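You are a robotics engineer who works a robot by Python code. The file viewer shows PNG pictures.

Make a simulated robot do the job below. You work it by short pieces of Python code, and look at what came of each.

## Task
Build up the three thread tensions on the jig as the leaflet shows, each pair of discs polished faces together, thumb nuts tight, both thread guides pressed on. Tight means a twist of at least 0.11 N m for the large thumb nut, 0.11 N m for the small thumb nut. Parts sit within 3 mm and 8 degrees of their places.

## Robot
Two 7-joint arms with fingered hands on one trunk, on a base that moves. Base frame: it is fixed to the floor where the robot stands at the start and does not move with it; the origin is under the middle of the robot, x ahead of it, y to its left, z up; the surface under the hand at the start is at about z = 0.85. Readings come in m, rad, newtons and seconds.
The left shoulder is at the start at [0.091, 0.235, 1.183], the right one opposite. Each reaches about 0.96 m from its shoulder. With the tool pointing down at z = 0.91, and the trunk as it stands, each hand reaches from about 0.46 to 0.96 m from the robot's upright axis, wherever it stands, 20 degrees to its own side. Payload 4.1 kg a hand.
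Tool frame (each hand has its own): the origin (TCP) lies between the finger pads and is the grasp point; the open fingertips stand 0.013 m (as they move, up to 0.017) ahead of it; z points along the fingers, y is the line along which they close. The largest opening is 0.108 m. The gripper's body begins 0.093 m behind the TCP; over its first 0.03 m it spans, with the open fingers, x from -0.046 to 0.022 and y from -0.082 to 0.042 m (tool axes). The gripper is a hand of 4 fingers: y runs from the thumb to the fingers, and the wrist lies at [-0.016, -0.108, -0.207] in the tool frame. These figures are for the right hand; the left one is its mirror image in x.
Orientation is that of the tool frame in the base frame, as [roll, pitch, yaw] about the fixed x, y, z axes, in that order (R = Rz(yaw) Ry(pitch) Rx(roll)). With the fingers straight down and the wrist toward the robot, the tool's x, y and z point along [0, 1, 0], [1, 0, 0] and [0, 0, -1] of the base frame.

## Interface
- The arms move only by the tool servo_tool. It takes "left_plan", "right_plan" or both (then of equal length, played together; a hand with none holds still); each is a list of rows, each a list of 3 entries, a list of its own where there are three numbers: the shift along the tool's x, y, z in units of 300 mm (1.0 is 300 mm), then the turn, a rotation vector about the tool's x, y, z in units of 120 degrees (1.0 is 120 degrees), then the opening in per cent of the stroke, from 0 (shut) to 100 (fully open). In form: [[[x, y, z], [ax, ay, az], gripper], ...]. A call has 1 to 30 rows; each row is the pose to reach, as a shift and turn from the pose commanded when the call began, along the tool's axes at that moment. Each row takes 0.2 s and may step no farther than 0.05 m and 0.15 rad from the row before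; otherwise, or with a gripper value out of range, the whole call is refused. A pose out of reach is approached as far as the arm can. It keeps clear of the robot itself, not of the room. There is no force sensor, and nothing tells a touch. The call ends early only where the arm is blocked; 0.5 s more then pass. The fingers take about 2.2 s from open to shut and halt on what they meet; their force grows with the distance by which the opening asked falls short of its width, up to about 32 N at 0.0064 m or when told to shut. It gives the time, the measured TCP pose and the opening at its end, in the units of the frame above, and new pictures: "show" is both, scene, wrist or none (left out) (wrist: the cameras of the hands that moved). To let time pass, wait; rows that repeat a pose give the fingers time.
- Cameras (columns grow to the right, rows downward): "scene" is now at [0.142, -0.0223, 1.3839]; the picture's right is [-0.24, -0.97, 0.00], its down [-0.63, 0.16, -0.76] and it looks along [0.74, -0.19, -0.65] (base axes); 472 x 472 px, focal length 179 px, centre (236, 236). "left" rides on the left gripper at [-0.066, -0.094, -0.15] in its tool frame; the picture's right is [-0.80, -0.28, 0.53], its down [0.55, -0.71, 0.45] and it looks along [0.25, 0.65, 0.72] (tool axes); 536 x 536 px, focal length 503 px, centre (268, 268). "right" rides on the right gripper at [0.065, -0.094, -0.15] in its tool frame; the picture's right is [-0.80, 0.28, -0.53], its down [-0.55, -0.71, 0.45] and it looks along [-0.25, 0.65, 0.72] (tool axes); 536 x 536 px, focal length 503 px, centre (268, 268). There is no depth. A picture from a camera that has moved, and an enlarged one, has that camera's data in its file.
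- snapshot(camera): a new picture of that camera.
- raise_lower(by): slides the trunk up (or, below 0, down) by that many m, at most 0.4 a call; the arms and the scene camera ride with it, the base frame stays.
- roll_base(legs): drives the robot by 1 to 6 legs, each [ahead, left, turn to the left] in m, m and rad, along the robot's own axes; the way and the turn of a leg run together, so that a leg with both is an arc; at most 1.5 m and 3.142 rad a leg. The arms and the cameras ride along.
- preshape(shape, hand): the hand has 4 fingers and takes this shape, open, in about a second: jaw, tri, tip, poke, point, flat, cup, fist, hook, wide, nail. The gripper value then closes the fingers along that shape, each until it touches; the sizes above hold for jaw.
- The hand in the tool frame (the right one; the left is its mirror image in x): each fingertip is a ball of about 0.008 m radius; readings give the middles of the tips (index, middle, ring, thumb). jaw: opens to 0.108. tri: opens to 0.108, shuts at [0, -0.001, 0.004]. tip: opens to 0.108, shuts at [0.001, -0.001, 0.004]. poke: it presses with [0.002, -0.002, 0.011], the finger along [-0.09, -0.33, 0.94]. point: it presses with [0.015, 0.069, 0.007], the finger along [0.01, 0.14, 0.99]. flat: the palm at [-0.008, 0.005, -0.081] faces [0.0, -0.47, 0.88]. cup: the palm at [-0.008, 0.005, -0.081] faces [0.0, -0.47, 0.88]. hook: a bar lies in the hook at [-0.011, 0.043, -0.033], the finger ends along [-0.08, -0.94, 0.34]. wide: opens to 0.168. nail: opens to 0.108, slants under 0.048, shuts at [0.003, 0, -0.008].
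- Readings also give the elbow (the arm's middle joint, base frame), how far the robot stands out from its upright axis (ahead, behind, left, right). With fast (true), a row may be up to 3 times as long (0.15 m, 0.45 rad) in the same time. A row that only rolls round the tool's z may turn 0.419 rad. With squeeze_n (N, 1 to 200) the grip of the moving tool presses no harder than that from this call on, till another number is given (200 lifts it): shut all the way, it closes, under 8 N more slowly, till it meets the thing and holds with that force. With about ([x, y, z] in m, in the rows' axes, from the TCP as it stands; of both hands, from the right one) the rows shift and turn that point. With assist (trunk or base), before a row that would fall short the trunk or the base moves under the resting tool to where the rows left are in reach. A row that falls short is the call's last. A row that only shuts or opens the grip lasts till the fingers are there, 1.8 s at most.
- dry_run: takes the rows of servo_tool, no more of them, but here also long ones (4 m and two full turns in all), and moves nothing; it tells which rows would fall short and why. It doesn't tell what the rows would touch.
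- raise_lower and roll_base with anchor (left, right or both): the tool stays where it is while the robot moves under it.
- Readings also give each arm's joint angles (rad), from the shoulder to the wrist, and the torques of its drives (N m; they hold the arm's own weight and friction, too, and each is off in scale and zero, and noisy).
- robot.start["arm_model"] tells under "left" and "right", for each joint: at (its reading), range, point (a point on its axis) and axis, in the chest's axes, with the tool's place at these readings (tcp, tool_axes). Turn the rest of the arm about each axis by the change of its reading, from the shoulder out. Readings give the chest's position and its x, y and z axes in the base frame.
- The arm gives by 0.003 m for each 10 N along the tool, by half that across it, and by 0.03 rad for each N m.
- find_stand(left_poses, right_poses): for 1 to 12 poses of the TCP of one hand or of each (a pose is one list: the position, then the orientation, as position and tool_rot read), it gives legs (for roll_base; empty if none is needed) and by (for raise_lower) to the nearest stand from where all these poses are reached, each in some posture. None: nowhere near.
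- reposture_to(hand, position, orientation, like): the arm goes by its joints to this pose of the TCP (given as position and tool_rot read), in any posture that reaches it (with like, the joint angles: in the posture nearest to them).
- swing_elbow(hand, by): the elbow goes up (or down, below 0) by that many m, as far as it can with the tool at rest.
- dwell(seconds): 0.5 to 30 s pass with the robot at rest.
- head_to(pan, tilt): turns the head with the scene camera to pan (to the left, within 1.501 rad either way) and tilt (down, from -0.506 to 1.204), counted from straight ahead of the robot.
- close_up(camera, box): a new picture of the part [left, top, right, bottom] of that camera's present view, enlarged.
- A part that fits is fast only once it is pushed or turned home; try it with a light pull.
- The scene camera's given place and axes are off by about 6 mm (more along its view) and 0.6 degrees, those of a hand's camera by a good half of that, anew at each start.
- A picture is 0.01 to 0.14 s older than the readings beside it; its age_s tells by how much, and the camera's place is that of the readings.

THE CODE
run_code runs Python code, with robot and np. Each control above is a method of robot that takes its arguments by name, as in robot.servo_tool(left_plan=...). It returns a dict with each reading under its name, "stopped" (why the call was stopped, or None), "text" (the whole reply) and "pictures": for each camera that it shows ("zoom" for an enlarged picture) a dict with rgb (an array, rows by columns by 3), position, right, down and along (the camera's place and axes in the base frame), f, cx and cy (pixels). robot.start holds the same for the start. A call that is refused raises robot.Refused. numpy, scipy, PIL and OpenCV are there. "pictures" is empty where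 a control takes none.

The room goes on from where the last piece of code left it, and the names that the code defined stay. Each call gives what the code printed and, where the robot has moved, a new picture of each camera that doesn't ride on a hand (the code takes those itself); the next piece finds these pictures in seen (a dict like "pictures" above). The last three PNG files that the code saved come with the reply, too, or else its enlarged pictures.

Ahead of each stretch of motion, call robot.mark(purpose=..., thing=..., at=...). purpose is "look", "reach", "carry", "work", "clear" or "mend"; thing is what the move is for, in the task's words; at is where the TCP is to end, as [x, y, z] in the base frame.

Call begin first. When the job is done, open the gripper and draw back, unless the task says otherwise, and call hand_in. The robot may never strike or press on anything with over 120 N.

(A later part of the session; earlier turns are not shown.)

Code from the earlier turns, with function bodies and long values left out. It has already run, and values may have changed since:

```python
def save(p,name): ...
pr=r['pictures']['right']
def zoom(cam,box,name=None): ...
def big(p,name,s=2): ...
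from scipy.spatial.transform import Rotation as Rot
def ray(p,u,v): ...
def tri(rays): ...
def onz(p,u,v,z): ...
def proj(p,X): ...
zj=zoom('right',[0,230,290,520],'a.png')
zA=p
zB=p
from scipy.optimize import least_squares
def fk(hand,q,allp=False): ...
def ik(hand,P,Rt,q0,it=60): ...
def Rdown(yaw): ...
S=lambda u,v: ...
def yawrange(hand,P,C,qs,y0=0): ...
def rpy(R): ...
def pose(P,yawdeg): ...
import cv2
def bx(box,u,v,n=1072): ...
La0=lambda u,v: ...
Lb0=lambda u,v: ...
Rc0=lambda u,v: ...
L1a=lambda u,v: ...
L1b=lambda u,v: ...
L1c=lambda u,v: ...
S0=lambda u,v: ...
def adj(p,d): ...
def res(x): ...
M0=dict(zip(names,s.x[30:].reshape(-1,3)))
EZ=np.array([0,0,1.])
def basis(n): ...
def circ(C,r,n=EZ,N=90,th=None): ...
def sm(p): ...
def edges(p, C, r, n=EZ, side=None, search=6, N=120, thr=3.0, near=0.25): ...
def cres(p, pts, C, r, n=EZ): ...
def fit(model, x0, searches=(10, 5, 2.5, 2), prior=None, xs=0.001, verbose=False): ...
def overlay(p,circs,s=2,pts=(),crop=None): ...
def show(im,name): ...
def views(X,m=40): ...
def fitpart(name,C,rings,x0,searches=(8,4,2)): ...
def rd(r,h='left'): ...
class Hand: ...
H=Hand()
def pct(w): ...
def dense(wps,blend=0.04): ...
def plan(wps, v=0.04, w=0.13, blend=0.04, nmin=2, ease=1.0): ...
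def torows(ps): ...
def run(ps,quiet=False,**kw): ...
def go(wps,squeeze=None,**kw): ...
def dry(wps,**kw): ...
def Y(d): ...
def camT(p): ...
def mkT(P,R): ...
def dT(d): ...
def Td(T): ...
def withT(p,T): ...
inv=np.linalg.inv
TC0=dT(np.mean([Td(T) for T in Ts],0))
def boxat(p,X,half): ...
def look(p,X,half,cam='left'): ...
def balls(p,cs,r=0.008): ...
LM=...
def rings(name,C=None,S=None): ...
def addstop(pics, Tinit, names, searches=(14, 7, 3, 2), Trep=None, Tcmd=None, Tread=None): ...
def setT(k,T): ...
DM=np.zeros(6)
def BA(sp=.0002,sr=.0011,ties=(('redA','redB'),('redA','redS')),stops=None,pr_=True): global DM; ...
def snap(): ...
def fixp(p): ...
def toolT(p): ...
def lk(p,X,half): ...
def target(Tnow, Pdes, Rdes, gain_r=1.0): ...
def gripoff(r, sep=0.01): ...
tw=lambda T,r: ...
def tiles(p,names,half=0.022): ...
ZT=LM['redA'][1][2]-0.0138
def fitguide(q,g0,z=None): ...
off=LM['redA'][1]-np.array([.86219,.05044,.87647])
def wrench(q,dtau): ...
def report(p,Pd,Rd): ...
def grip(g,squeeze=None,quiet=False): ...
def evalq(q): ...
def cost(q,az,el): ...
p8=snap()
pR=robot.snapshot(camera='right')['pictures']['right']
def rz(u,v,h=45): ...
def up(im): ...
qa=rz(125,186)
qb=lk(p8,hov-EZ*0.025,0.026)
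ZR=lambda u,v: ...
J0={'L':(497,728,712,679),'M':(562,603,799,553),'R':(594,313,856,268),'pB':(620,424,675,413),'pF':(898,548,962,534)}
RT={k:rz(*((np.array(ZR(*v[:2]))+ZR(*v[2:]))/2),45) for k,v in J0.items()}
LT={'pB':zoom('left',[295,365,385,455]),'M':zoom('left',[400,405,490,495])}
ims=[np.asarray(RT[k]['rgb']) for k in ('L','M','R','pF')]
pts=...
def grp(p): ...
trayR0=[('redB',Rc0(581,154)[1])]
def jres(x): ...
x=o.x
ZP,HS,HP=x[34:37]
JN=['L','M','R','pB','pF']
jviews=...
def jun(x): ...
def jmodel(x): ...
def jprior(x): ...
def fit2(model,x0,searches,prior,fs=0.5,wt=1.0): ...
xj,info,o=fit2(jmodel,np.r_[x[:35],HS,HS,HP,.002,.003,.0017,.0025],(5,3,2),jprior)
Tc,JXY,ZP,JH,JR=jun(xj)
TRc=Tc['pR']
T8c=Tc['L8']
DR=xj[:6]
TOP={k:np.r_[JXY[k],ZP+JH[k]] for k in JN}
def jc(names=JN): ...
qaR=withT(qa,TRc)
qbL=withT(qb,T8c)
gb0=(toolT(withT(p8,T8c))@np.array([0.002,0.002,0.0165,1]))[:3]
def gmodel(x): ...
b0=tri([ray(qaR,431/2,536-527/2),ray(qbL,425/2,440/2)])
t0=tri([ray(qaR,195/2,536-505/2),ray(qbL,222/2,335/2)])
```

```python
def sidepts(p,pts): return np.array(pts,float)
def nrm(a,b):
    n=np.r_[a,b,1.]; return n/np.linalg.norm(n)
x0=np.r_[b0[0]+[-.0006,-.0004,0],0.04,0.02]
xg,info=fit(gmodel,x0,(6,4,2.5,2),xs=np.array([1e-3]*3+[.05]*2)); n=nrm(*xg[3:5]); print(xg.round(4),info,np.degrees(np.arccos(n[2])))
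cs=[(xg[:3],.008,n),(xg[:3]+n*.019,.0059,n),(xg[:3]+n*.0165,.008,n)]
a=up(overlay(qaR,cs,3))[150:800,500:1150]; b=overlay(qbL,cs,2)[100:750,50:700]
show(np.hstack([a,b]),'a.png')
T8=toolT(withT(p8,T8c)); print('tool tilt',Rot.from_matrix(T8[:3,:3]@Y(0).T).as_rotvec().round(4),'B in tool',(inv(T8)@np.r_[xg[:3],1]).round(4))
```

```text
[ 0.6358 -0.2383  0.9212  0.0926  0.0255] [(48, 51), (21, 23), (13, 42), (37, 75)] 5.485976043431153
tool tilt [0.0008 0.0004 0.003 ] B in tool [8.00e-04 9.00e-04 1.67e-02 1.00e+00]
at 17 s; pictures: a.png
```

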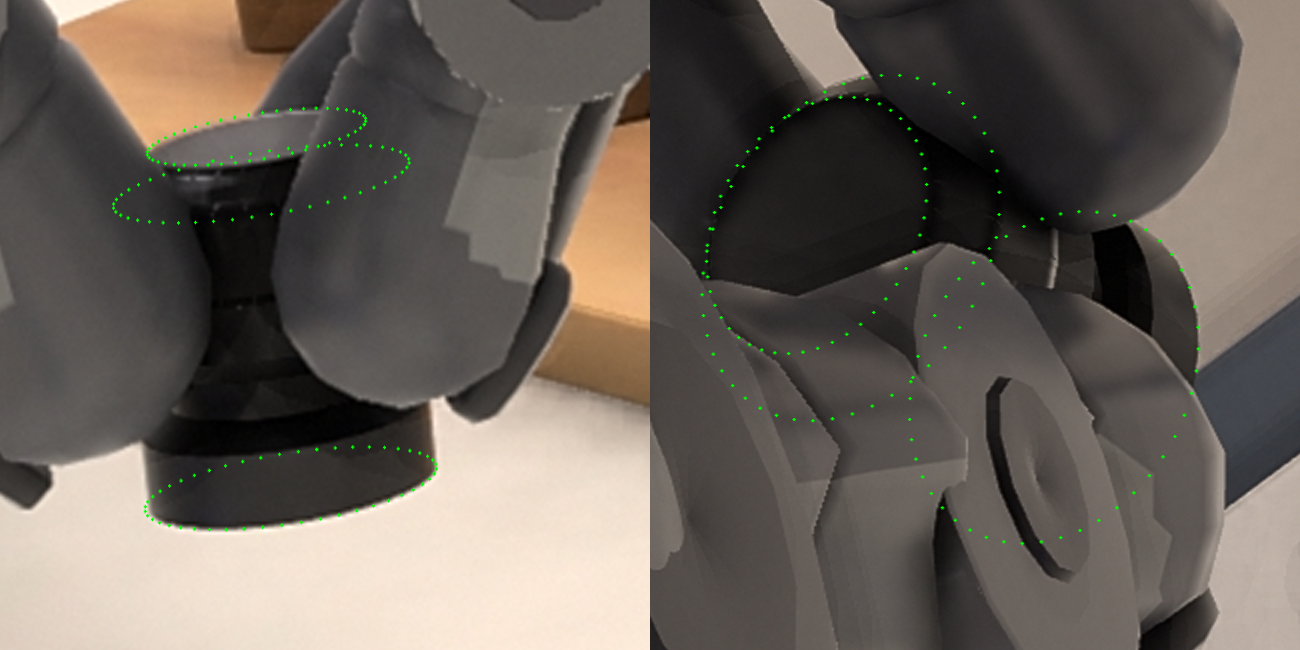

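```python
def align(n):
    ax=np.cross(n,EZ); s=np.linalg.norm(ax); return np.eye(3) if s<1e-9 else Rot.from_rotvec(ax/s*np.arctan2(s,n[2])).as_matrix()
def held_to(T,B,n,Bdes,dyaw=0):
    Q=Rot.from_euler('z',np.radians(dyaw)).as_matrix()@align(n); Rd=Q@T[:3,:3]; Pd=Bdes+Q@(T[:3,3]-B)
    return target(T,Pd,Rd)
Bt=(inv(T8)@np.r_[xg[:3],1])[:3]; nt=T8[:3,:3].T@n
P,R=held_to(T8,xg[:3],n,TOP['pB']+EZ*0.002)
r=go([(P+EZ*.008,R,0),(P,R,0)],v=0.012)
pRc=withT(pR,TRc)
def side(X,half=0.02):
    q=zoom('right',boxat(pRc,np.asarray(X),half)); raw=camT(q); q=withT(q,TRc); q['raw']=raw; return q
def crop(im,q,X,half,s):
    u=proj(q,X)*s; h=int(half*q['f']*s/((X-q['position'])@q['along'])); 
    return cv2.getRectSubPix(im,(2*h,2*h),(float(u[0]),float(u[1])))
def pane(q,cs,X,half,size=640,rot=False,pts=()):
    s=size/(2*half*q['f']/((X-q['position'])@q['along'])); u=proj(q,X)
    M=np.array([[s,0,size/2-s*u[0]+0.5*s-0.5],[0,s,size/2-s*u[1]+0.5*s-0.5]])
    im=cv2.warpAffine(np.asarray(q['rgb']).astype(np.uint8),M,(size,size),flags=cv2.INTER_CUBIC)
    for c in cs:
        for w in (proj(q,circ(c[0],c[1],c[2] if len(c)>2 else EZ,40))-u)*s+size/2-0.5:
            if np.abs(w).max()<5000: cv2.circle(im,(int(round(w[0]*16)),int(round(w[1]*16))),16,(0,255,0),-1,cv2.LINE_AA,4)
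    for Xp in pts:
        w=(proj(q,Xp)-u)*s+size/2; cv2.drawMarker(im,(int(w[0]),int(w[1])),(255,0,255),cv2.MARKER_CROSS,10,1)
    return up(im) if rot else im
def measure_guide(p,Bt,nt,pin):
    global qaR,qbL
    T=toolT(p); B=(T@np.r_[Bt,1])[:3]; n=T[:3,:3]@nt
    qaR=side(B); qbL=lk(p,B+n*.008,0.02)
    x,info=fit(gmodel,np.r_[B,n[:2]/n[2]],(6,4,2.5,2),xs=np.array([1e-3]*3+[.05]*2)); n=nrm(*x[3:5]); B=x[:3]
    print('B-pin',((B-TOP[pin])*1000).round(2),'tilt deg',np.degrees(x[3:5]).round(1),info,'right cam moved',((qaR['raw'][:3,3]-pR['position'])*1000).round(1))
    cs=[(B,.008,n),(B+n*.019,.0059,n)]+jc()
    show(np.hstack([pane(qaR,cs,B+EZ*.003,0.022,rot=True),pane(qbL,cs,B+n*.008,0.02)]),'a.png')
    return T,B,n
p=snap(); T,B,n=measure_guide(p,Bt,nt,'pB')
```

```text
t 18.9 rows 5 cmd [ 0.6337 -0.2382  0.9038] err mm [-1.3 -0.3  2.4] mrad [-1.  1.  3.] w 0.0061 tips [[-9.9, 7.4, 4.7], [9.7, 11.5, 3.6], [27.3, -5.4, -70.8], [-0.6, -10.1, 2.2]]
B-pin [-0.46 -0.78  2.46] tilt deg [ 0.9 -1.1] [(41, 50), (8, 12), (6, 41), (46, 71)] right cam moved [ 0.  -0.1 -0.1]
at 19 s; pictures: scene, a.png
```

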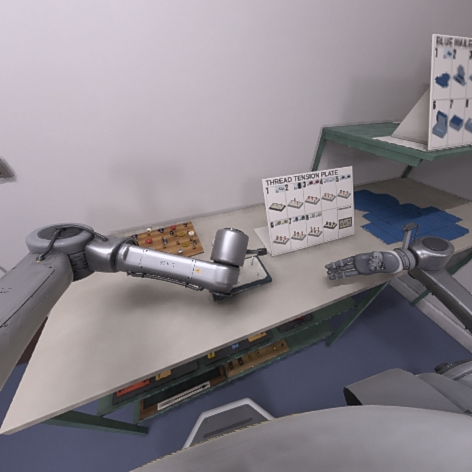

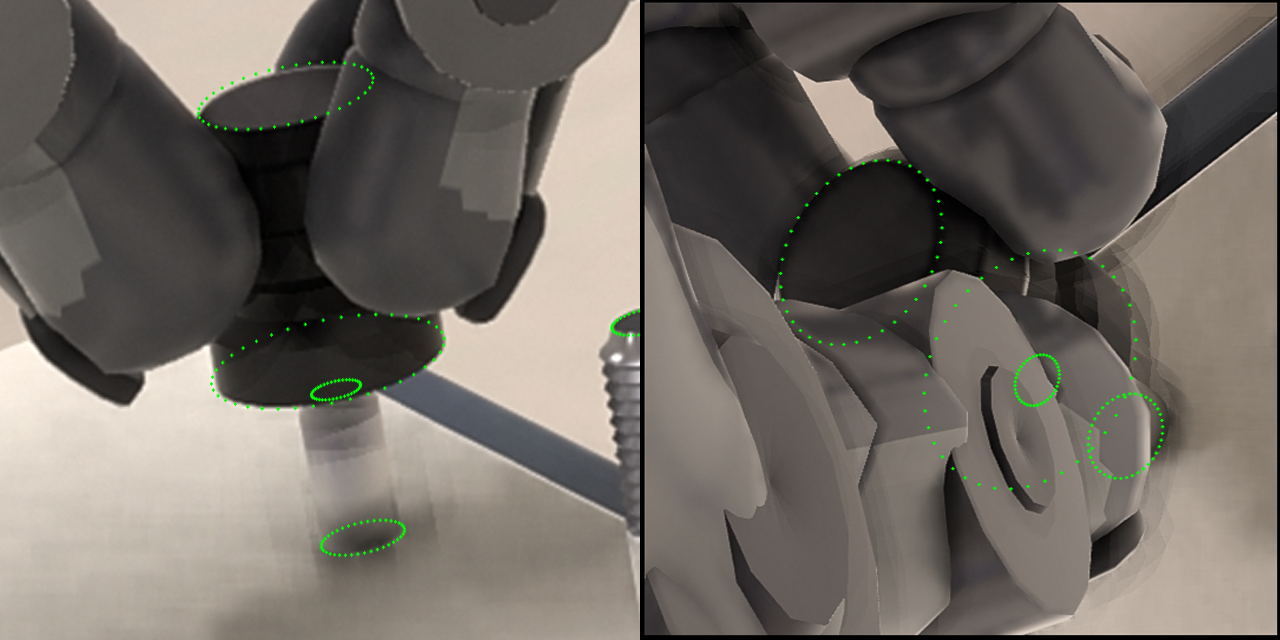

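```python
Bt=(inv(T)@np.r_[B,1])[:3]; nt=T[:3,:3].T@n
n2=nrm(n[0]*.5,n[1]*.5)
P,R=held_to(T,B,n2,TOP['pB']+EZ*0.001)
robot.mark(purpose='work',thing='thread guide',at=(P-EZ*.011).round(4).tolist())
tau0=np.array(H.last['left_joint torques'])
r=go([(P,R,0),(P-EZ*0.0105,R,0)],v=0.004,blend=0.001,squeeze=32)
def force(): 
    return wrench(H.last['left_joint angles'],np.array(H.last['left_joint torques'])-tau0)[0].round(1)
print('F',force())
p=snap(); T,B,n=measure_guide(p,Bt,nt,'pB'); print('tool-cmd',((T[:3,3]-H.P)*1000).round(1),'B above plate',B[2]-ZP)
```

```text
t 20.6 rows 6 cmd [ 0.634  -0.2373  0.8918] err mm [-3.  -2.   3.1] mrad [-3.  0.  2.] w 0.0045 tips [[-7.8, -1.3, 1.1], [11.2, 14.7, 4.5], [27.3, -5.4, -70.8], [-2.2, -5.6, 0.9]]
F [-5.7 -1.7  1.9]
B-pin [-2.55 -0.82 -9.57] tilt deg [ 2.4 -3.1] [(5, 21), (9, 19), (5, 12), (17, 28)] right cam moved [-0.3  0.7 -1. ]
tool-cmd [-2.5 -2.7  1.7] B above plate 0.0014021921407066928
at 21 s; pictures: scene, a.png
```

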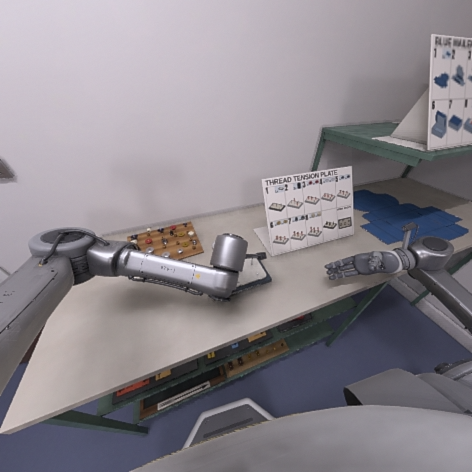

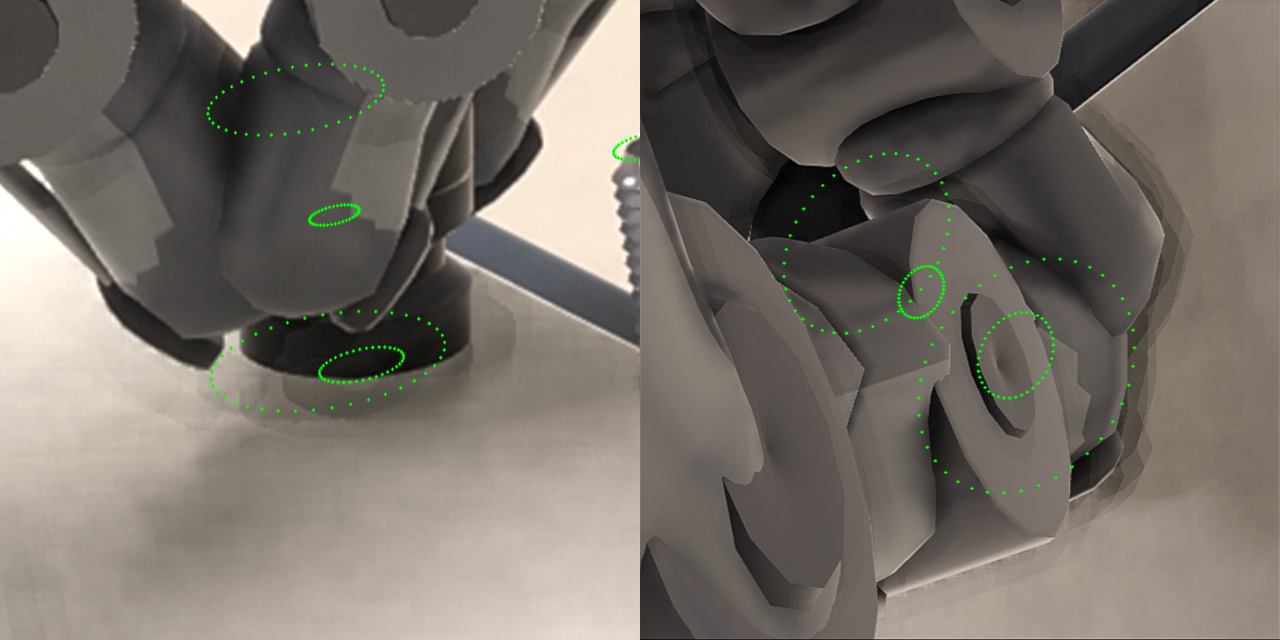

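```python
robot.mark(purpose='work',thing='thread guide',at=[0.635,-0.238,0.915])
r=grip(pct(.026))
Pup=np.r_[JXY['pB'],ZP+0.019+0.012+0.009]
P,R=H.P.copy(),Y(0)
r=go([(H.P+EZ*0.016,H.R,H.g),(Pup-[-.0005,0,.002],R,H.g)],v=0.015,blend=0.008)
p=snap(); T=toolT(p); print('tool-cmd',((T[:3,3]-H.P)*1000).round(1))
B=np.r_[JXY['pB'],ZP]
qaR=side(B); qbL=lk(p,B+EZ*.01,0.02); print((qaR['raw'][:3,3]-pR['position'])*1000)
cs=[(B,.008),(B+EZ*.019,.0059)]+jc()
show(np.hstack([pane(qaR,cs,B+EZ*.01,0.03,rot=True),pane(qbL,cs,B+EZ*.008,0.02)]),'a.png')
```

```text
t 22.3 rows 1 cmd [ 0.634  -0.2373  0.8918] err mm [-0.7 -0.1  1.6] mrad [-2.  1.  2.] w 0.0269 tips [[-8.2, 21.6, 3.6], [10.6, 21.0, 5.0], [26.7, -7.6, -60.2], [1.2, -21.1, 3.4]]
t 23.5 rows 4 cmd [ 0.6355 -0.2382  0.9151] err mm [-1.8 -0.7  2.2] mrad [2. 5. 3.] w 0.0268 tips [[-8.2, 21.6, 3.6], [9.4, 20.1, 3.7], [26.7, -7.6, -60.2], [1.2, -21.1, 3.4]]
tool-cmd [-1.1  0.1  1.6]
[-0.5  0.9 -0.3]
at 23 s; pictures: scene, a.png
```

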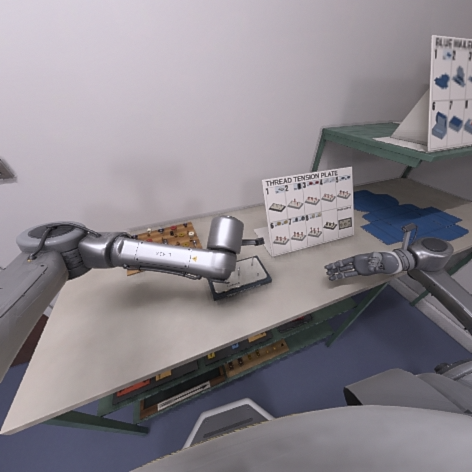

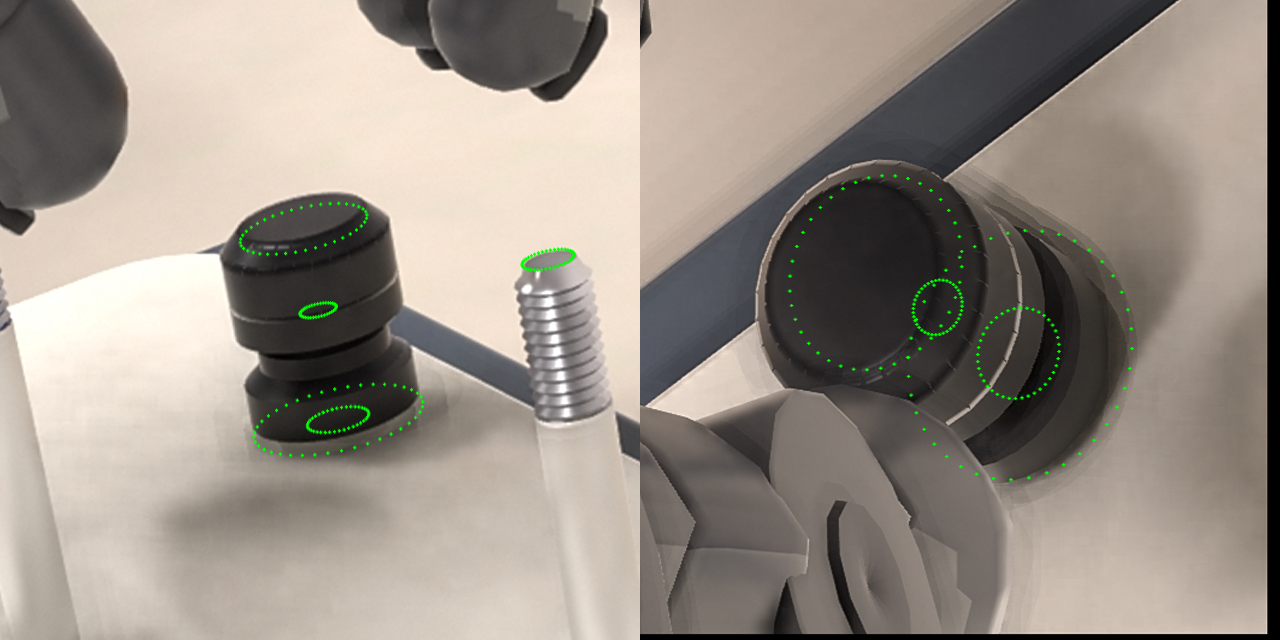

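```python
th=np.array([0.0012,-0.0211-0.0025,0.0124])
Pd=np.r_[JXY['pB'],ZP+0.019]-Y(0)@th
P,R=target(T,Pd,Y(0),gain_r=0)
tau0=np.array(H.last['left_joint torques'])
robot.mark(purpose='work',thing='thread guide',at=Pd.round(4).tolist())
r=go([(P+EZ*.007,R,H.g),(P-EZ*0.011,R,H.g)],v=0.007,blend=0.004)
print('F',force())
def sideloc(q,names=('L','M','R'),searches=(8,4,2)):
    # turn the side camera a little so that the studs' tops fit
    T0=q['raw']@dT(DR); T0[:3,:3]=TRc[:3,:3]
    def model(x):
        qq=withT(q,T0@dT(np.r_[0,0,0,x,0])); return [(qq,TOP[k],JR[0],EZ,None) for k in names]
    x,info=fit(model,np.zeros(2),searches,prior=lambda y:y/0.003)
    out=withT(q,T0@dT(np.r_[0,0,0,x,0])); out['info']=info; return out
p=snap(); T=toolT(p); print('tool-cmd',((T[:3,3]-H.P)*1000).round(1))
qaR=sideloc(side(B+EZ*.012)); print(qaR['info'])
show(pane(qaR,cs,B+EZ*.012,0.032,size=900,rot=True),'a.png')
```

```text
t 25.4 rows 8 cmd [ 0.6597 -0.2395  0.8959] err mm [-1.6 -1.4 12.2] mrad [-5.  7. -1.] w 0.0275 tips [[-8.2, 21.6, 3.6], [9.4, 20.1, 3.7], [26.7, -7.6, -60.2], [1.2, -21.1, 3.4]]
F [-7.1  3.5 21.4]
tool-cmd [-2.  -0.5 10.7]
[(0, 0), (118, 120), (111, 117)]
at 25 s; pictures: scene, a.png
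```

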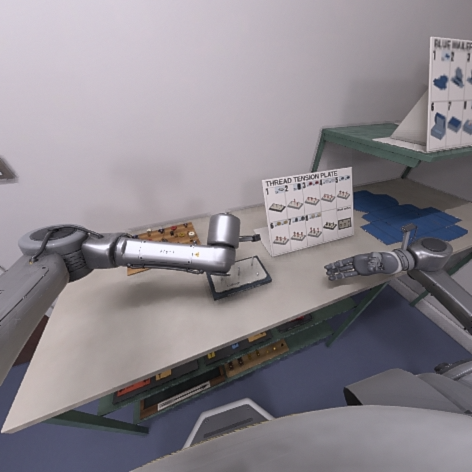

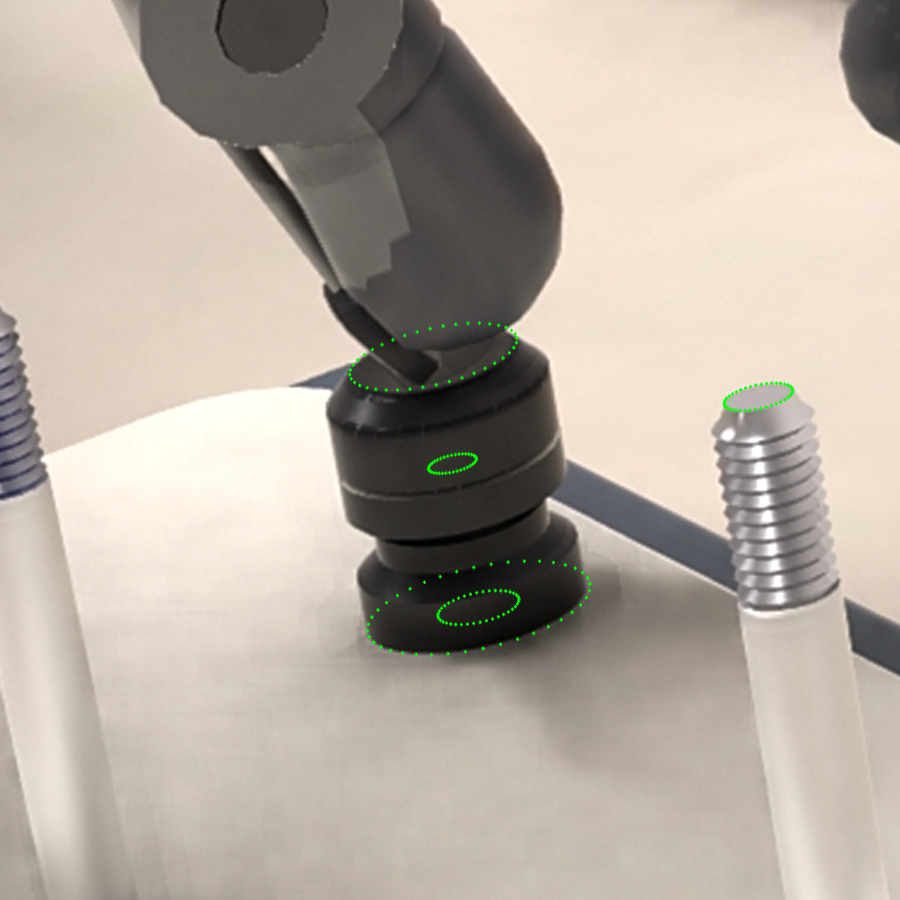

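```python
robot.mark(purpose='clear',thing='thread guide',at=[0.69,-0.2,0.965])
r=go([(H.P+EZ*0.04,H.R,H.g),(np.array([0.69,-0.2,0.965]),Y(-12),H.g)],v=0.035,blend=0.02)
gB=M0['guideB']+off; gB[2]=ZT+0.019; print(gB)
robot.mark(purpose='reach',thing='thread guide',at=gB.round(4).tolist())
r=robot.preshape(shape='tip',hand='left'); H.g=100; print(r['left_fingertips'],r['left_grip_width'])
yaw=-50
wp=[(gB+[-0.03,-0.02,0.065],Y(yaw*.9),pct(.04)),(gB+[0,0,0.026],Y(yaw),pct(.028))]
print(dry(wp+[(gB,Y(yaw),pct(.028))]))
```

```text
t 27.0 rows 5 cmd [ 0.69  -0.2    0.965] err mm [-1.  -0.9  1.8] mrad [ 0.  1. -1.] w 0.025 tips [[-8.2, 21.6, 3.6], [9.4, 20.1, 3.7], [26.7, -7.6, -60.2], [1.2, -21.1, 3.4]]
[ 0.90137298 -0.03753876  0.87656003]
[[0.0001, 0.0591, 0.0042], [0.0092, -0.0034, -0.0493], [0.0267, -0.0076, -0.0602], [0.007, -0.0596, 0.002]] 0.104
every row is in reach
left fingertips at the last pose, as now bent (base frame): [[0.938, -0.082, 0.874], [0.905, -0.028, 0.928], [0.916, -0.014, 0.938], [0.867, 0.013, 0.876]]
at 28 s; pictures: scene
```

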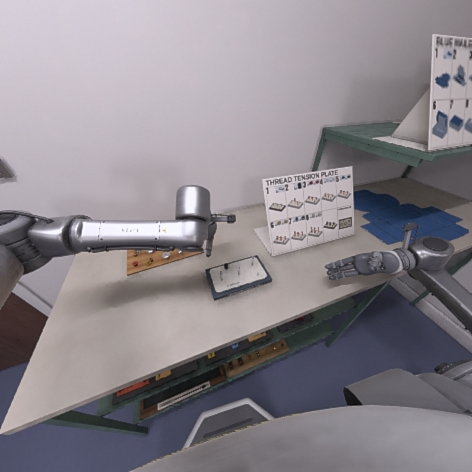

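```python
r=go(wp,v=0.04)
p=snap(); 
nm=['redB','redA','domeA']
LM['yelA']=('yelL',np.array([.88427,-.08466,.86869])+off)
tl=tiles(p,['redB','redA','domeA','redS'])
print([ (n,proj(p,LM[n][1]).round()) for n in LM])
Tl=addstop(tl,camT(p),['redB','redA','domeA','redS'],Trep=p['raw'],Tcmd=mkT(H.P,H.R),Tread=mkT(*rd(r)),searches=(20,10,4,2))
T=report(p,gB,Y(yaw))
q=lk(p,gB-EZ*.002,0.04)
show(overlay(q,balls(p,tw(T,r))+[(gB,.0059),(gB-EZ*.019,.008)]+[(C,rad) for C,rad,_ in rings('redB')],2),'a.png')
```

```text
t 30.4 rows 10 cmd [ 0.9014 -0.0375  0.9026] err mm [-1.6 -0.8  2.6] mrad [-6. -2. -4.] w 0.0251 tips [[-2.2, 10.1, 2.6], [10.2, -3.9, -52.6], [26.8, -6.6, -60.7], [-0.2, -12.9, 1.7]]
[('redA', array([340., 723.])), ('redB', array([251., 368.])), ('redS', array([1073., 1572.])), ('domeA', array([550., 807.])), ('yelA', array([381., 315.])), ('yelS', array([1009., 1053.]))]
stop 5 [-0.1  0.1  1.3 -0.6 -0.5  0.9] [(40, 45), (104, 118), (10, 30)]
tool-des [-0.7 -1.2 29. ] [-7.1 -0.9 -1.2] tau [27.58, 5.49, 7.89, 2.93, -0.73, 1.05, 0.4]
at 30 s; pictures: scene, a.png
```

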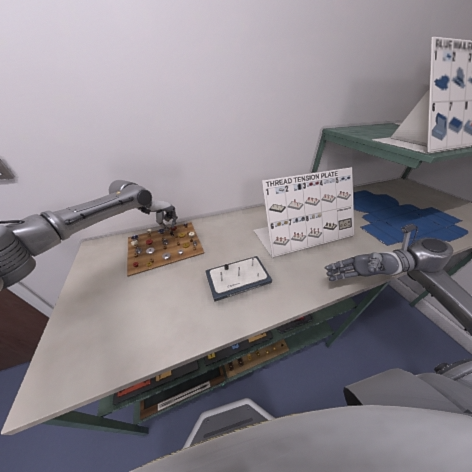

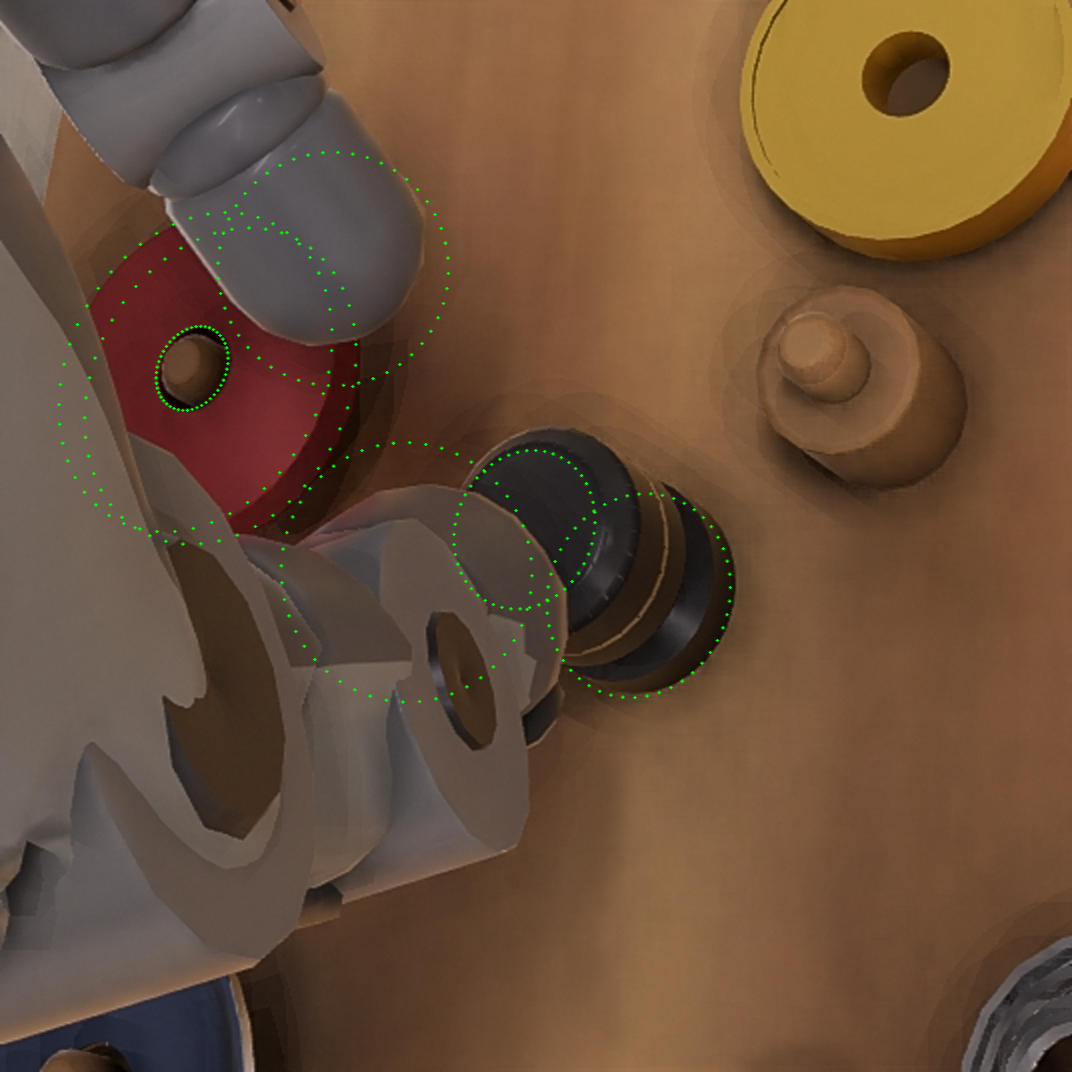

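```python
print(r['text'][:420])
print(robot.dry_run(left_plan=[[[0,0,0],[0,0,0],H.g]])['text'])
p=snap(); q=lk(p,T[:3,3],0.04)
cs=[]
for yy in (-.02,.02): cs+=balls(p,[(T@np.r_[0,yy,.0035,1])[:3]],0.0075)
a=overlay(q,cs,1)
pRn=robot.snapshot(camera='right')['pictures']['right']
qs=side(T[:3,3],0.05); b=up(overlay(qs,balls(qs,tw(T,r)),1))
show(np.hstack([a,b]),'a.png'); print([x[2] for x in plan([(H.P,H.R,H.g)])])
```

```text
time_s: 30.4
left_position: [0.8998, -0.0383, 0.9052]
left_tool_rot: [3.136, 0.002, 0.694]
left_grip_width: 0.0251
left_shape: tip
left_fingertips: [[-0.0022, 0.0101, 0.0026], [0.0102, -0.0039, -0.0526], [0.0268, -0.0066, -0.0607], [-0.0002, -0.0129, 0.0017]]
left_joint angles: [1.328, 0.695, -1.25, 1.225, 1.574, -0.84, -0.127]
left_joint torques: [27.58, 5.49, 7.89, 2.93, -0.73, 1.05, 0.4]
left_elbow: [0.5389, 0.221
every row is in reach
left fingertips at the last pose, as now bent (base frame): [[0.905, -0.046, 0.902], [0.905, -0.028, 0.957], [0.916, -0.014, 0.966], [0.892, -0.027, 0.903]]
[25.925925925925924, 25.925925925925924]
at 30 s; pictures: scene, a.png
```

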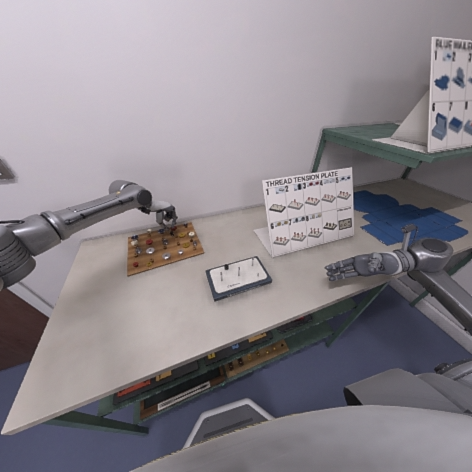

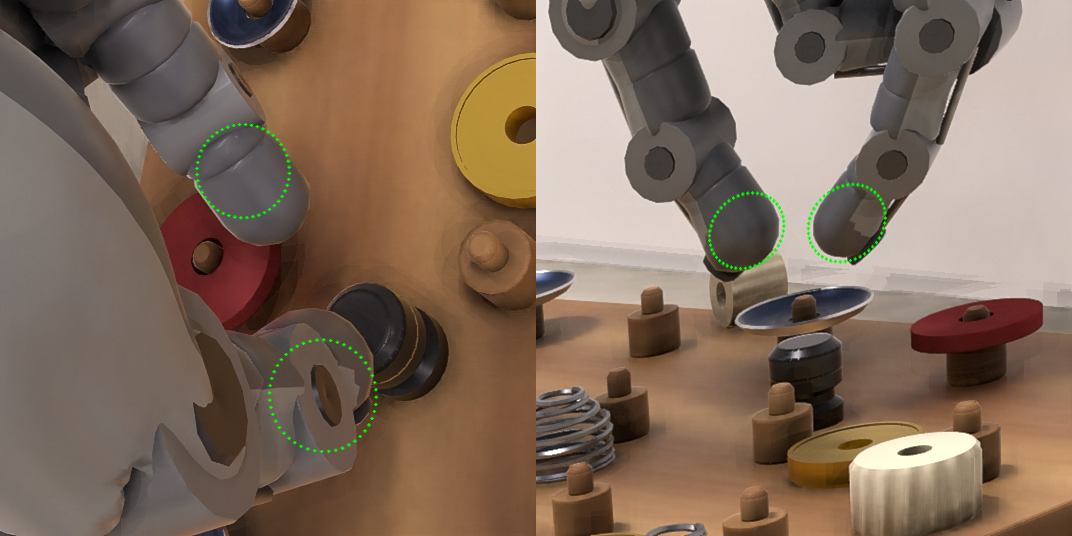

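```python
q=lk(p,gB-EZ*.008,0.022); gB,ch,info=fitguide(q,gB,ZT+.019); print(gB,info)
T=toolT(p)
Pd=gB-EZ*0.0050-Y(yaw)@np.array([-0.0005,-0.001,0.0028])
P,R=target(T,Pd,Y(yaw),gain_r=0.9)
r=go([(P+EZ*0.017,R,39)],v=0.01,nmin=3)
p=snap(); T=report(p,Pd,Y(yaw)); q=lk(p,T[:3,3],0.04)
a=overlay(q,balls(p,tw(T,r))+[(gB,.0059),(gB-EZ*.019,.008)],1)
qs=side(T[:3,3],0.05); b=up(overlay(qs,balls(qs,tw(T,r)),1))
show(np.hstack([a,b]),'a.png')
```

```text
[ 0.90101015 -0.03795233  0.87656003] [(10, 23), (51, 51), (20, 26)]
t 31.7 rows 4 cmd [ 0.9027 -0.0372  0.8883] err mm [-1.6 -0.5  1.2] mrad [-5. -2. -1.] w 0.0422 tips [[-0.4, 27.8, 4.0], [10.4, -3.9, -50.1], [27.4, -7.9, -60.0], [2.1, -29.4, 3.0]]
tool-des [-0.3  0.7 16.1] [ 4.4 -0.6 -2.7] tau [27.2, 5.53, 7.88, 2.65, -0.77, 1.05, 0.35]
at 32 s; pictures: scene, a.png
```

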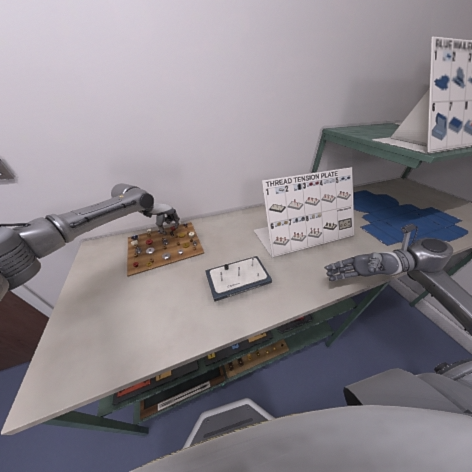

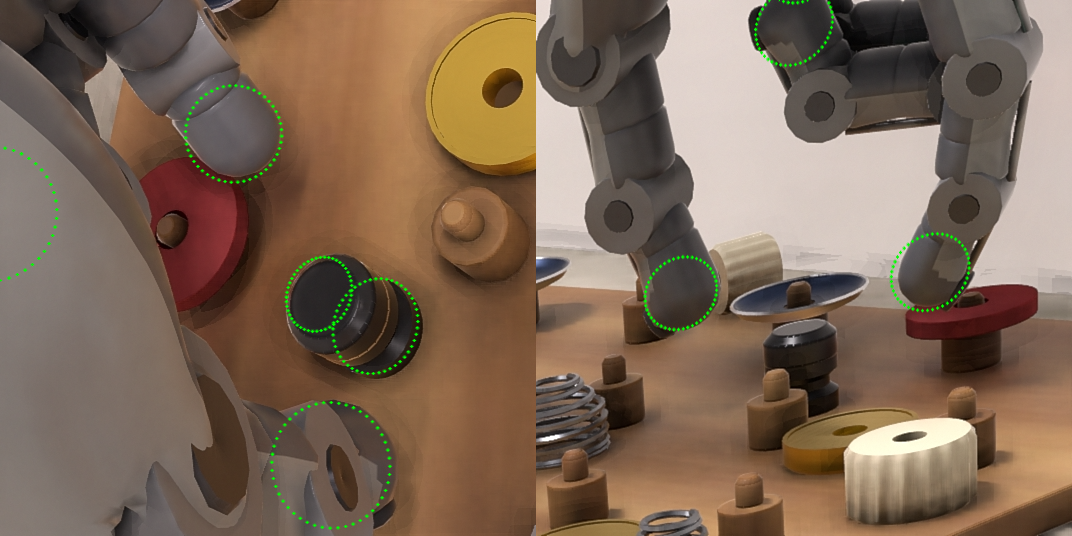

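```python
Pd=gB-EZ*0.0055-Y(yaw)@np.array([0.0003,-0.001,0.0032])
P,R=target(T,Pd,Y(yaw),gain_r=0.7)
r=go([(P,R,39)],v=0.01)
p=snap(); T=report(p,Pd,Y(yaw))
if abs(T[2,3]-Pd[2])<0.002:
    r=grip(0,squeeze=15)
p=snap(); T=report(p,Pd,Y(yaw)); q=lk(p,gB-EZ*.006,0.025)
a=pane(q,[(gB,.0059),(gB-EZ*.019,.008)],gB-EZ*.006,.024)
qs=side(gB,0.03); b=pane(qs,[(gB,.0059),(gB-EZ*.019,.008)],gB,.03,rot=True)
show(np.hstack([a,b]),'a.png')
```

```text
t 32.8 rows 4 cmd [ 0.9024 -0.0384  0.8721] err mm [-0.9 -1.   0.7] mrad [ 0. -2. -3.] w 0.0424 tips [[-0.3, 29.0, 4.0], [10.4, -3.9, -50.1], [27.4, -7.9, -60.0], [2.1, -29.4, 3.0]]
tool-des [-0.1 -0.8 -2.3] [ 4.3 -1.9 -1.8] tau [27.3, 5.28, 7.98, 3.2, -0.78, 1.04, 0.41]
tool-des [-0.1 -0.8 -2.3] [ 4.3 -1.9 -1.8] tau [27.3, 5.28, 7.98, 3.2, -0.78, 1.04, 0.41]
at 33 s; pictures: scene, a.png
```

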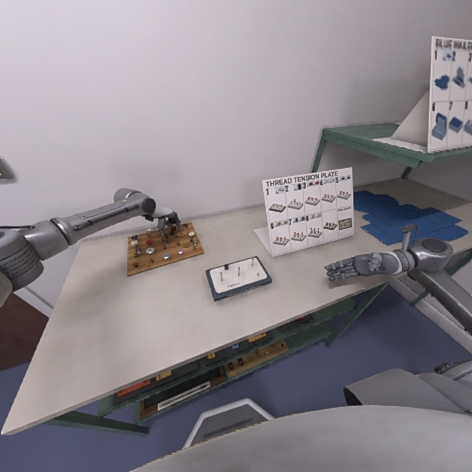

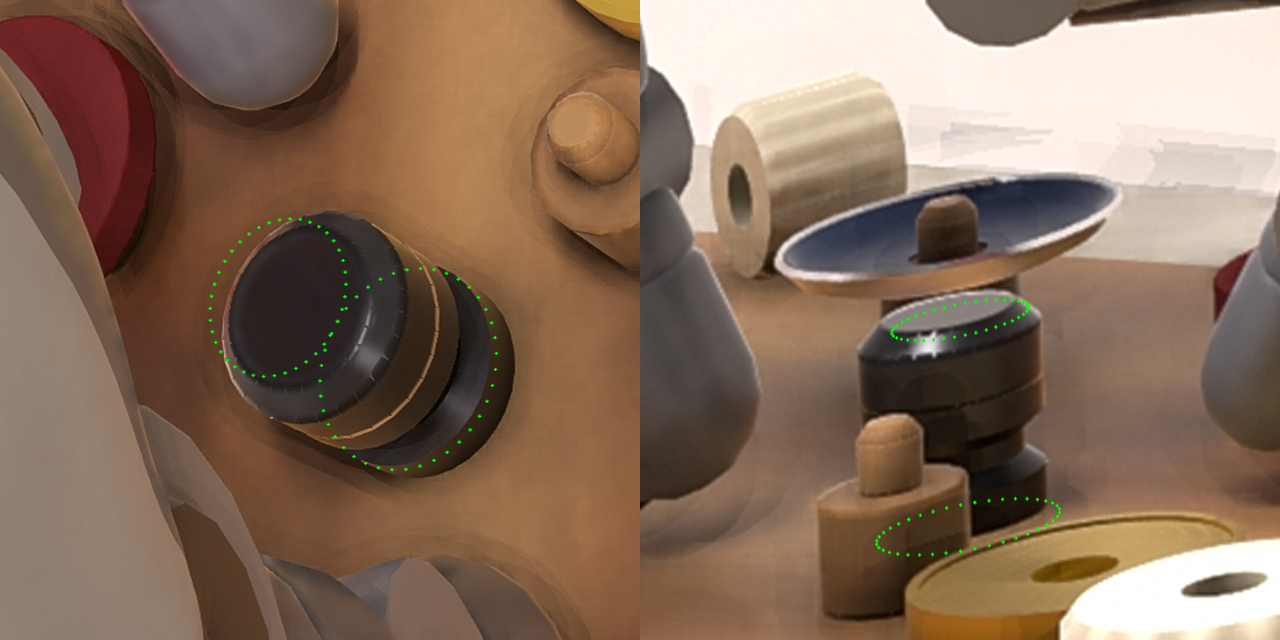

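```python
BIAS=np.array([-0.0011,-0.00025,0.0020])
def snap(free=True):
    p=robot.snapshot(camera='left')['pictures']['left']; raw=camT(p)
    T=raw@inv(TC0); P2,R2=rd(H.last)
    Tr=raw@dT(DM)@inv(TC0@dT(DM))
    rv=Rot.from_matrix(R2@Tr[:3,:3].T).as_rotvec(); Rf=Rot.from_rotvec(rv*0.4).as_matrix()@Tr[:3,:3]
    Pm=0.5*(Tr[:3,3]+P2); Pf=0.7*(H.P+BIAS)+0.3*Pm if (free and np.linalg.norm(Pm-H.P-BIAS)<0.0025) else Pm
    q=withT(p,mkT(Pf,Rf)@TC0@dT(DM)); q['raw']=raw; return q
p=snap(); T=report(p,Pd,Y(yaw)); q=lk(p,gB-EZ*.006,0.025)
gB2,ch,info=fitguide(q,gB+[0,0,0],ZT+.019); print(gB2,info,'in tool',((inv(T)@np.r_[gB2,1])[:3]*1000).round(1))
if np.abs((inv(T)@np.r_[gB2,1])[0]-0.0003)<0.0012:
    r=grip(0,squeeze=15)
p=snap(); q=lk(p,gB-EZ*.006,0.025)
a=pane(q,[(gB2,.0059),(gB2-EZ*.019,.008)],gB-EZ*.006,.024)
qs=side(gB,0.03); b=pane(qs,[],gB,.03,rot=True)
show(np.hstack([a,b]),'a.png')
```

```text
tool-des [-0.1  0.  -0.7] [ 3.3 -1.6 -1.2] tau [27.3, 5.28, 7.98, 3.2, -0.78, 1.04, 0.41]
[ 0.90025642 -0.03717561  0.87656003] [(47, 76), (36, 50), (32, 48)] in tool [ 0.3 -2.  -3. ]
t 34.7 rows 1 cmd [ 0.9024 -0.0384  0.8721] err mm [-0.7 -0.9  0.9] mrad [ 0. -2. -3.] w 0.0136 tips [[-0.7, 13.0, 4.7], [9.9, -4.3, -53.9], [27.0, -6.6, -61.4], [-0.7, -14.1, 3.0]]
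at 35 s; pictures: scene, a.png
```

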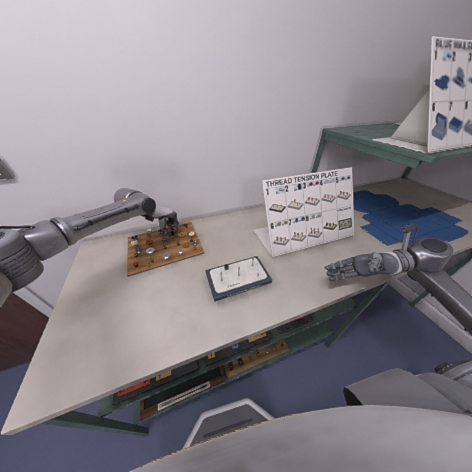

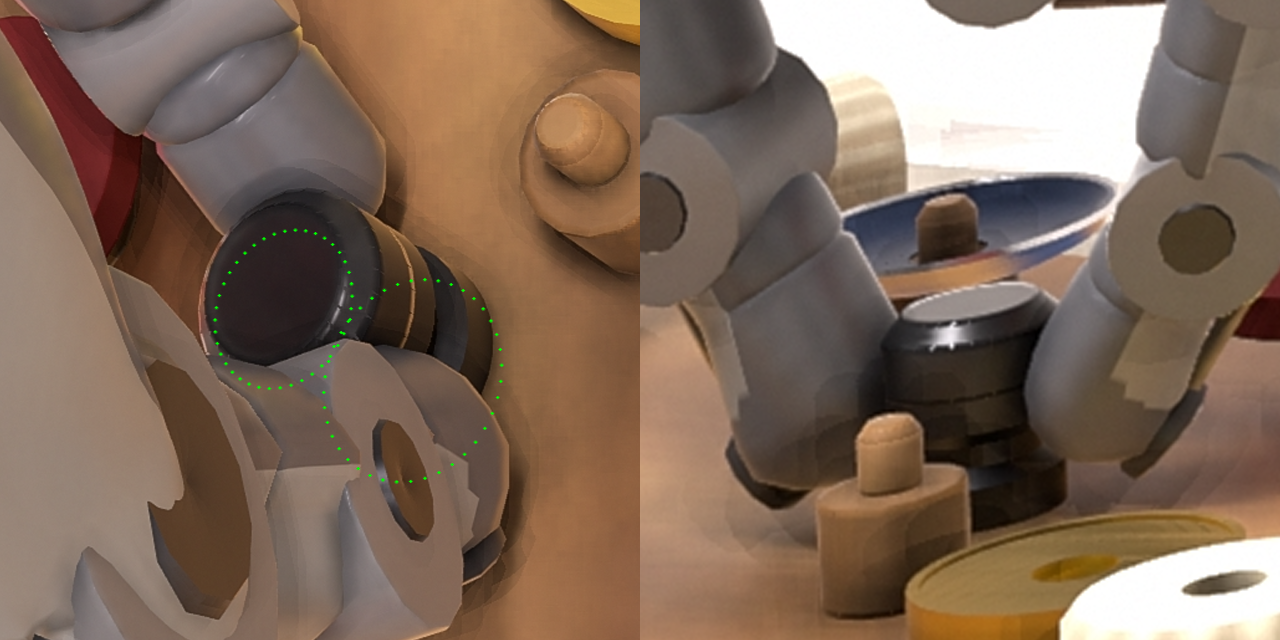

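```python
T=toolT(p); Bt=np.array([0.0,0.0,0.0158]); nt=np.array([0,0,-1.])
yaw=-35
Pd=TOP['pF']+EZ*0.006-Y(yaw)@Bt; P=Pd-BIAS; R=Y(yaw)
robot.mark(purpose='carry',thing='thread guide',at=(Pd-EZ*.016).round(4).tolist())
r=go([(H.P+EZ*0.07,H.R,0),(np.r_[P[:2],0.985],R,0),(P,R,0)],v=0.04,blend=0.035)
p=snap(); T=report(p,Pd,R)
def pts_in(q,X,m=15):
    u=proj(q,X); return (u>m).all() and (u<q['rgb'].shape[0]-m).all()
def rightT(q):
    T0=q['raw']@dT(DR); T0[:3,3]=0.5*(T0[:3,3]+TRc[:3,3]); T0[:3,:3]=TRc[:3,:3]; return T0
def side_loc(names=('L','M','R'),extra=None):
    # one side picture of the three stud tops; fit a small turn of the camera
    q=side((TOP['L']+TOP['R'])/2,0.042); T0=rightT(q)
    def model(x):
        qq=withT(q,T0@dT(np.r_[0,0,0,x])); return [(qq,TOP[k],JR[0],EZ,None) for k in names]
    x,info=fit(model,np.zeros(3),(8,4,2),prior=lambda y:y/0.002)
    return T0@dT(np.r_[0,0,0,x]),x,info
TS,xs_,info=side_loc(); print((xs_*1000).round(1),info)
B=(T@np.r_[Bt,1])[:3]; n=T[:3,:3]@nt
qaR=withT(side(B),TS); qbL=lk(p,B+n*.008,0.02)
x,info=fit(gmodel,np.r_[B,0.02,0],(14,8,4,2),xs=np.array([1e-3]*3+[.05]*2)); n=nrm(*x[3:5]); B=x[:3]
print('B-pin',((B-TOP['pF'])*1000).round(2),'tilt deg',np.degrees(x[3:5]).round(1),info)
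cs=[(B,.008,n),(B+n*.019,.0059,n)]+jc()
show(np.hstack([pane(qaR,cs,B+EZ*.003,0.022,rot=True),pane(qbL,cs,B+n*.008,0.02)]),'a.png')
```

```text
t 38.5 rows 17 cmd [ 0.5791 -0.3374  0.9079] err mm [-2.6 -0.4  2. ] mrad [ 2.  2. -2.] w 0.0127 tips [[-0.7, 13.0, 4.7], [8.8, -2.8, -62.2], [26.9, -4.0, -70.4], [-0.7, -14.1, 3.0]]
tool-des [-0.3  0.1 -0.1] [ 2.2  1.5 -2.6] tau [20.14, 1.9, 9.22, 4.45, -1.28, 0.32, 0.42]
[-1.2 -0.1  5.6] [(33, 40), (19, 29), (20, 26)]
B-pin [ 0.68 -0.54  7.15] tilt deg [-1.3  3.9] [(33, 43), (4, 15), (38, 46), (37, 72)]
at 39 s; pictures: scene, a.png
```

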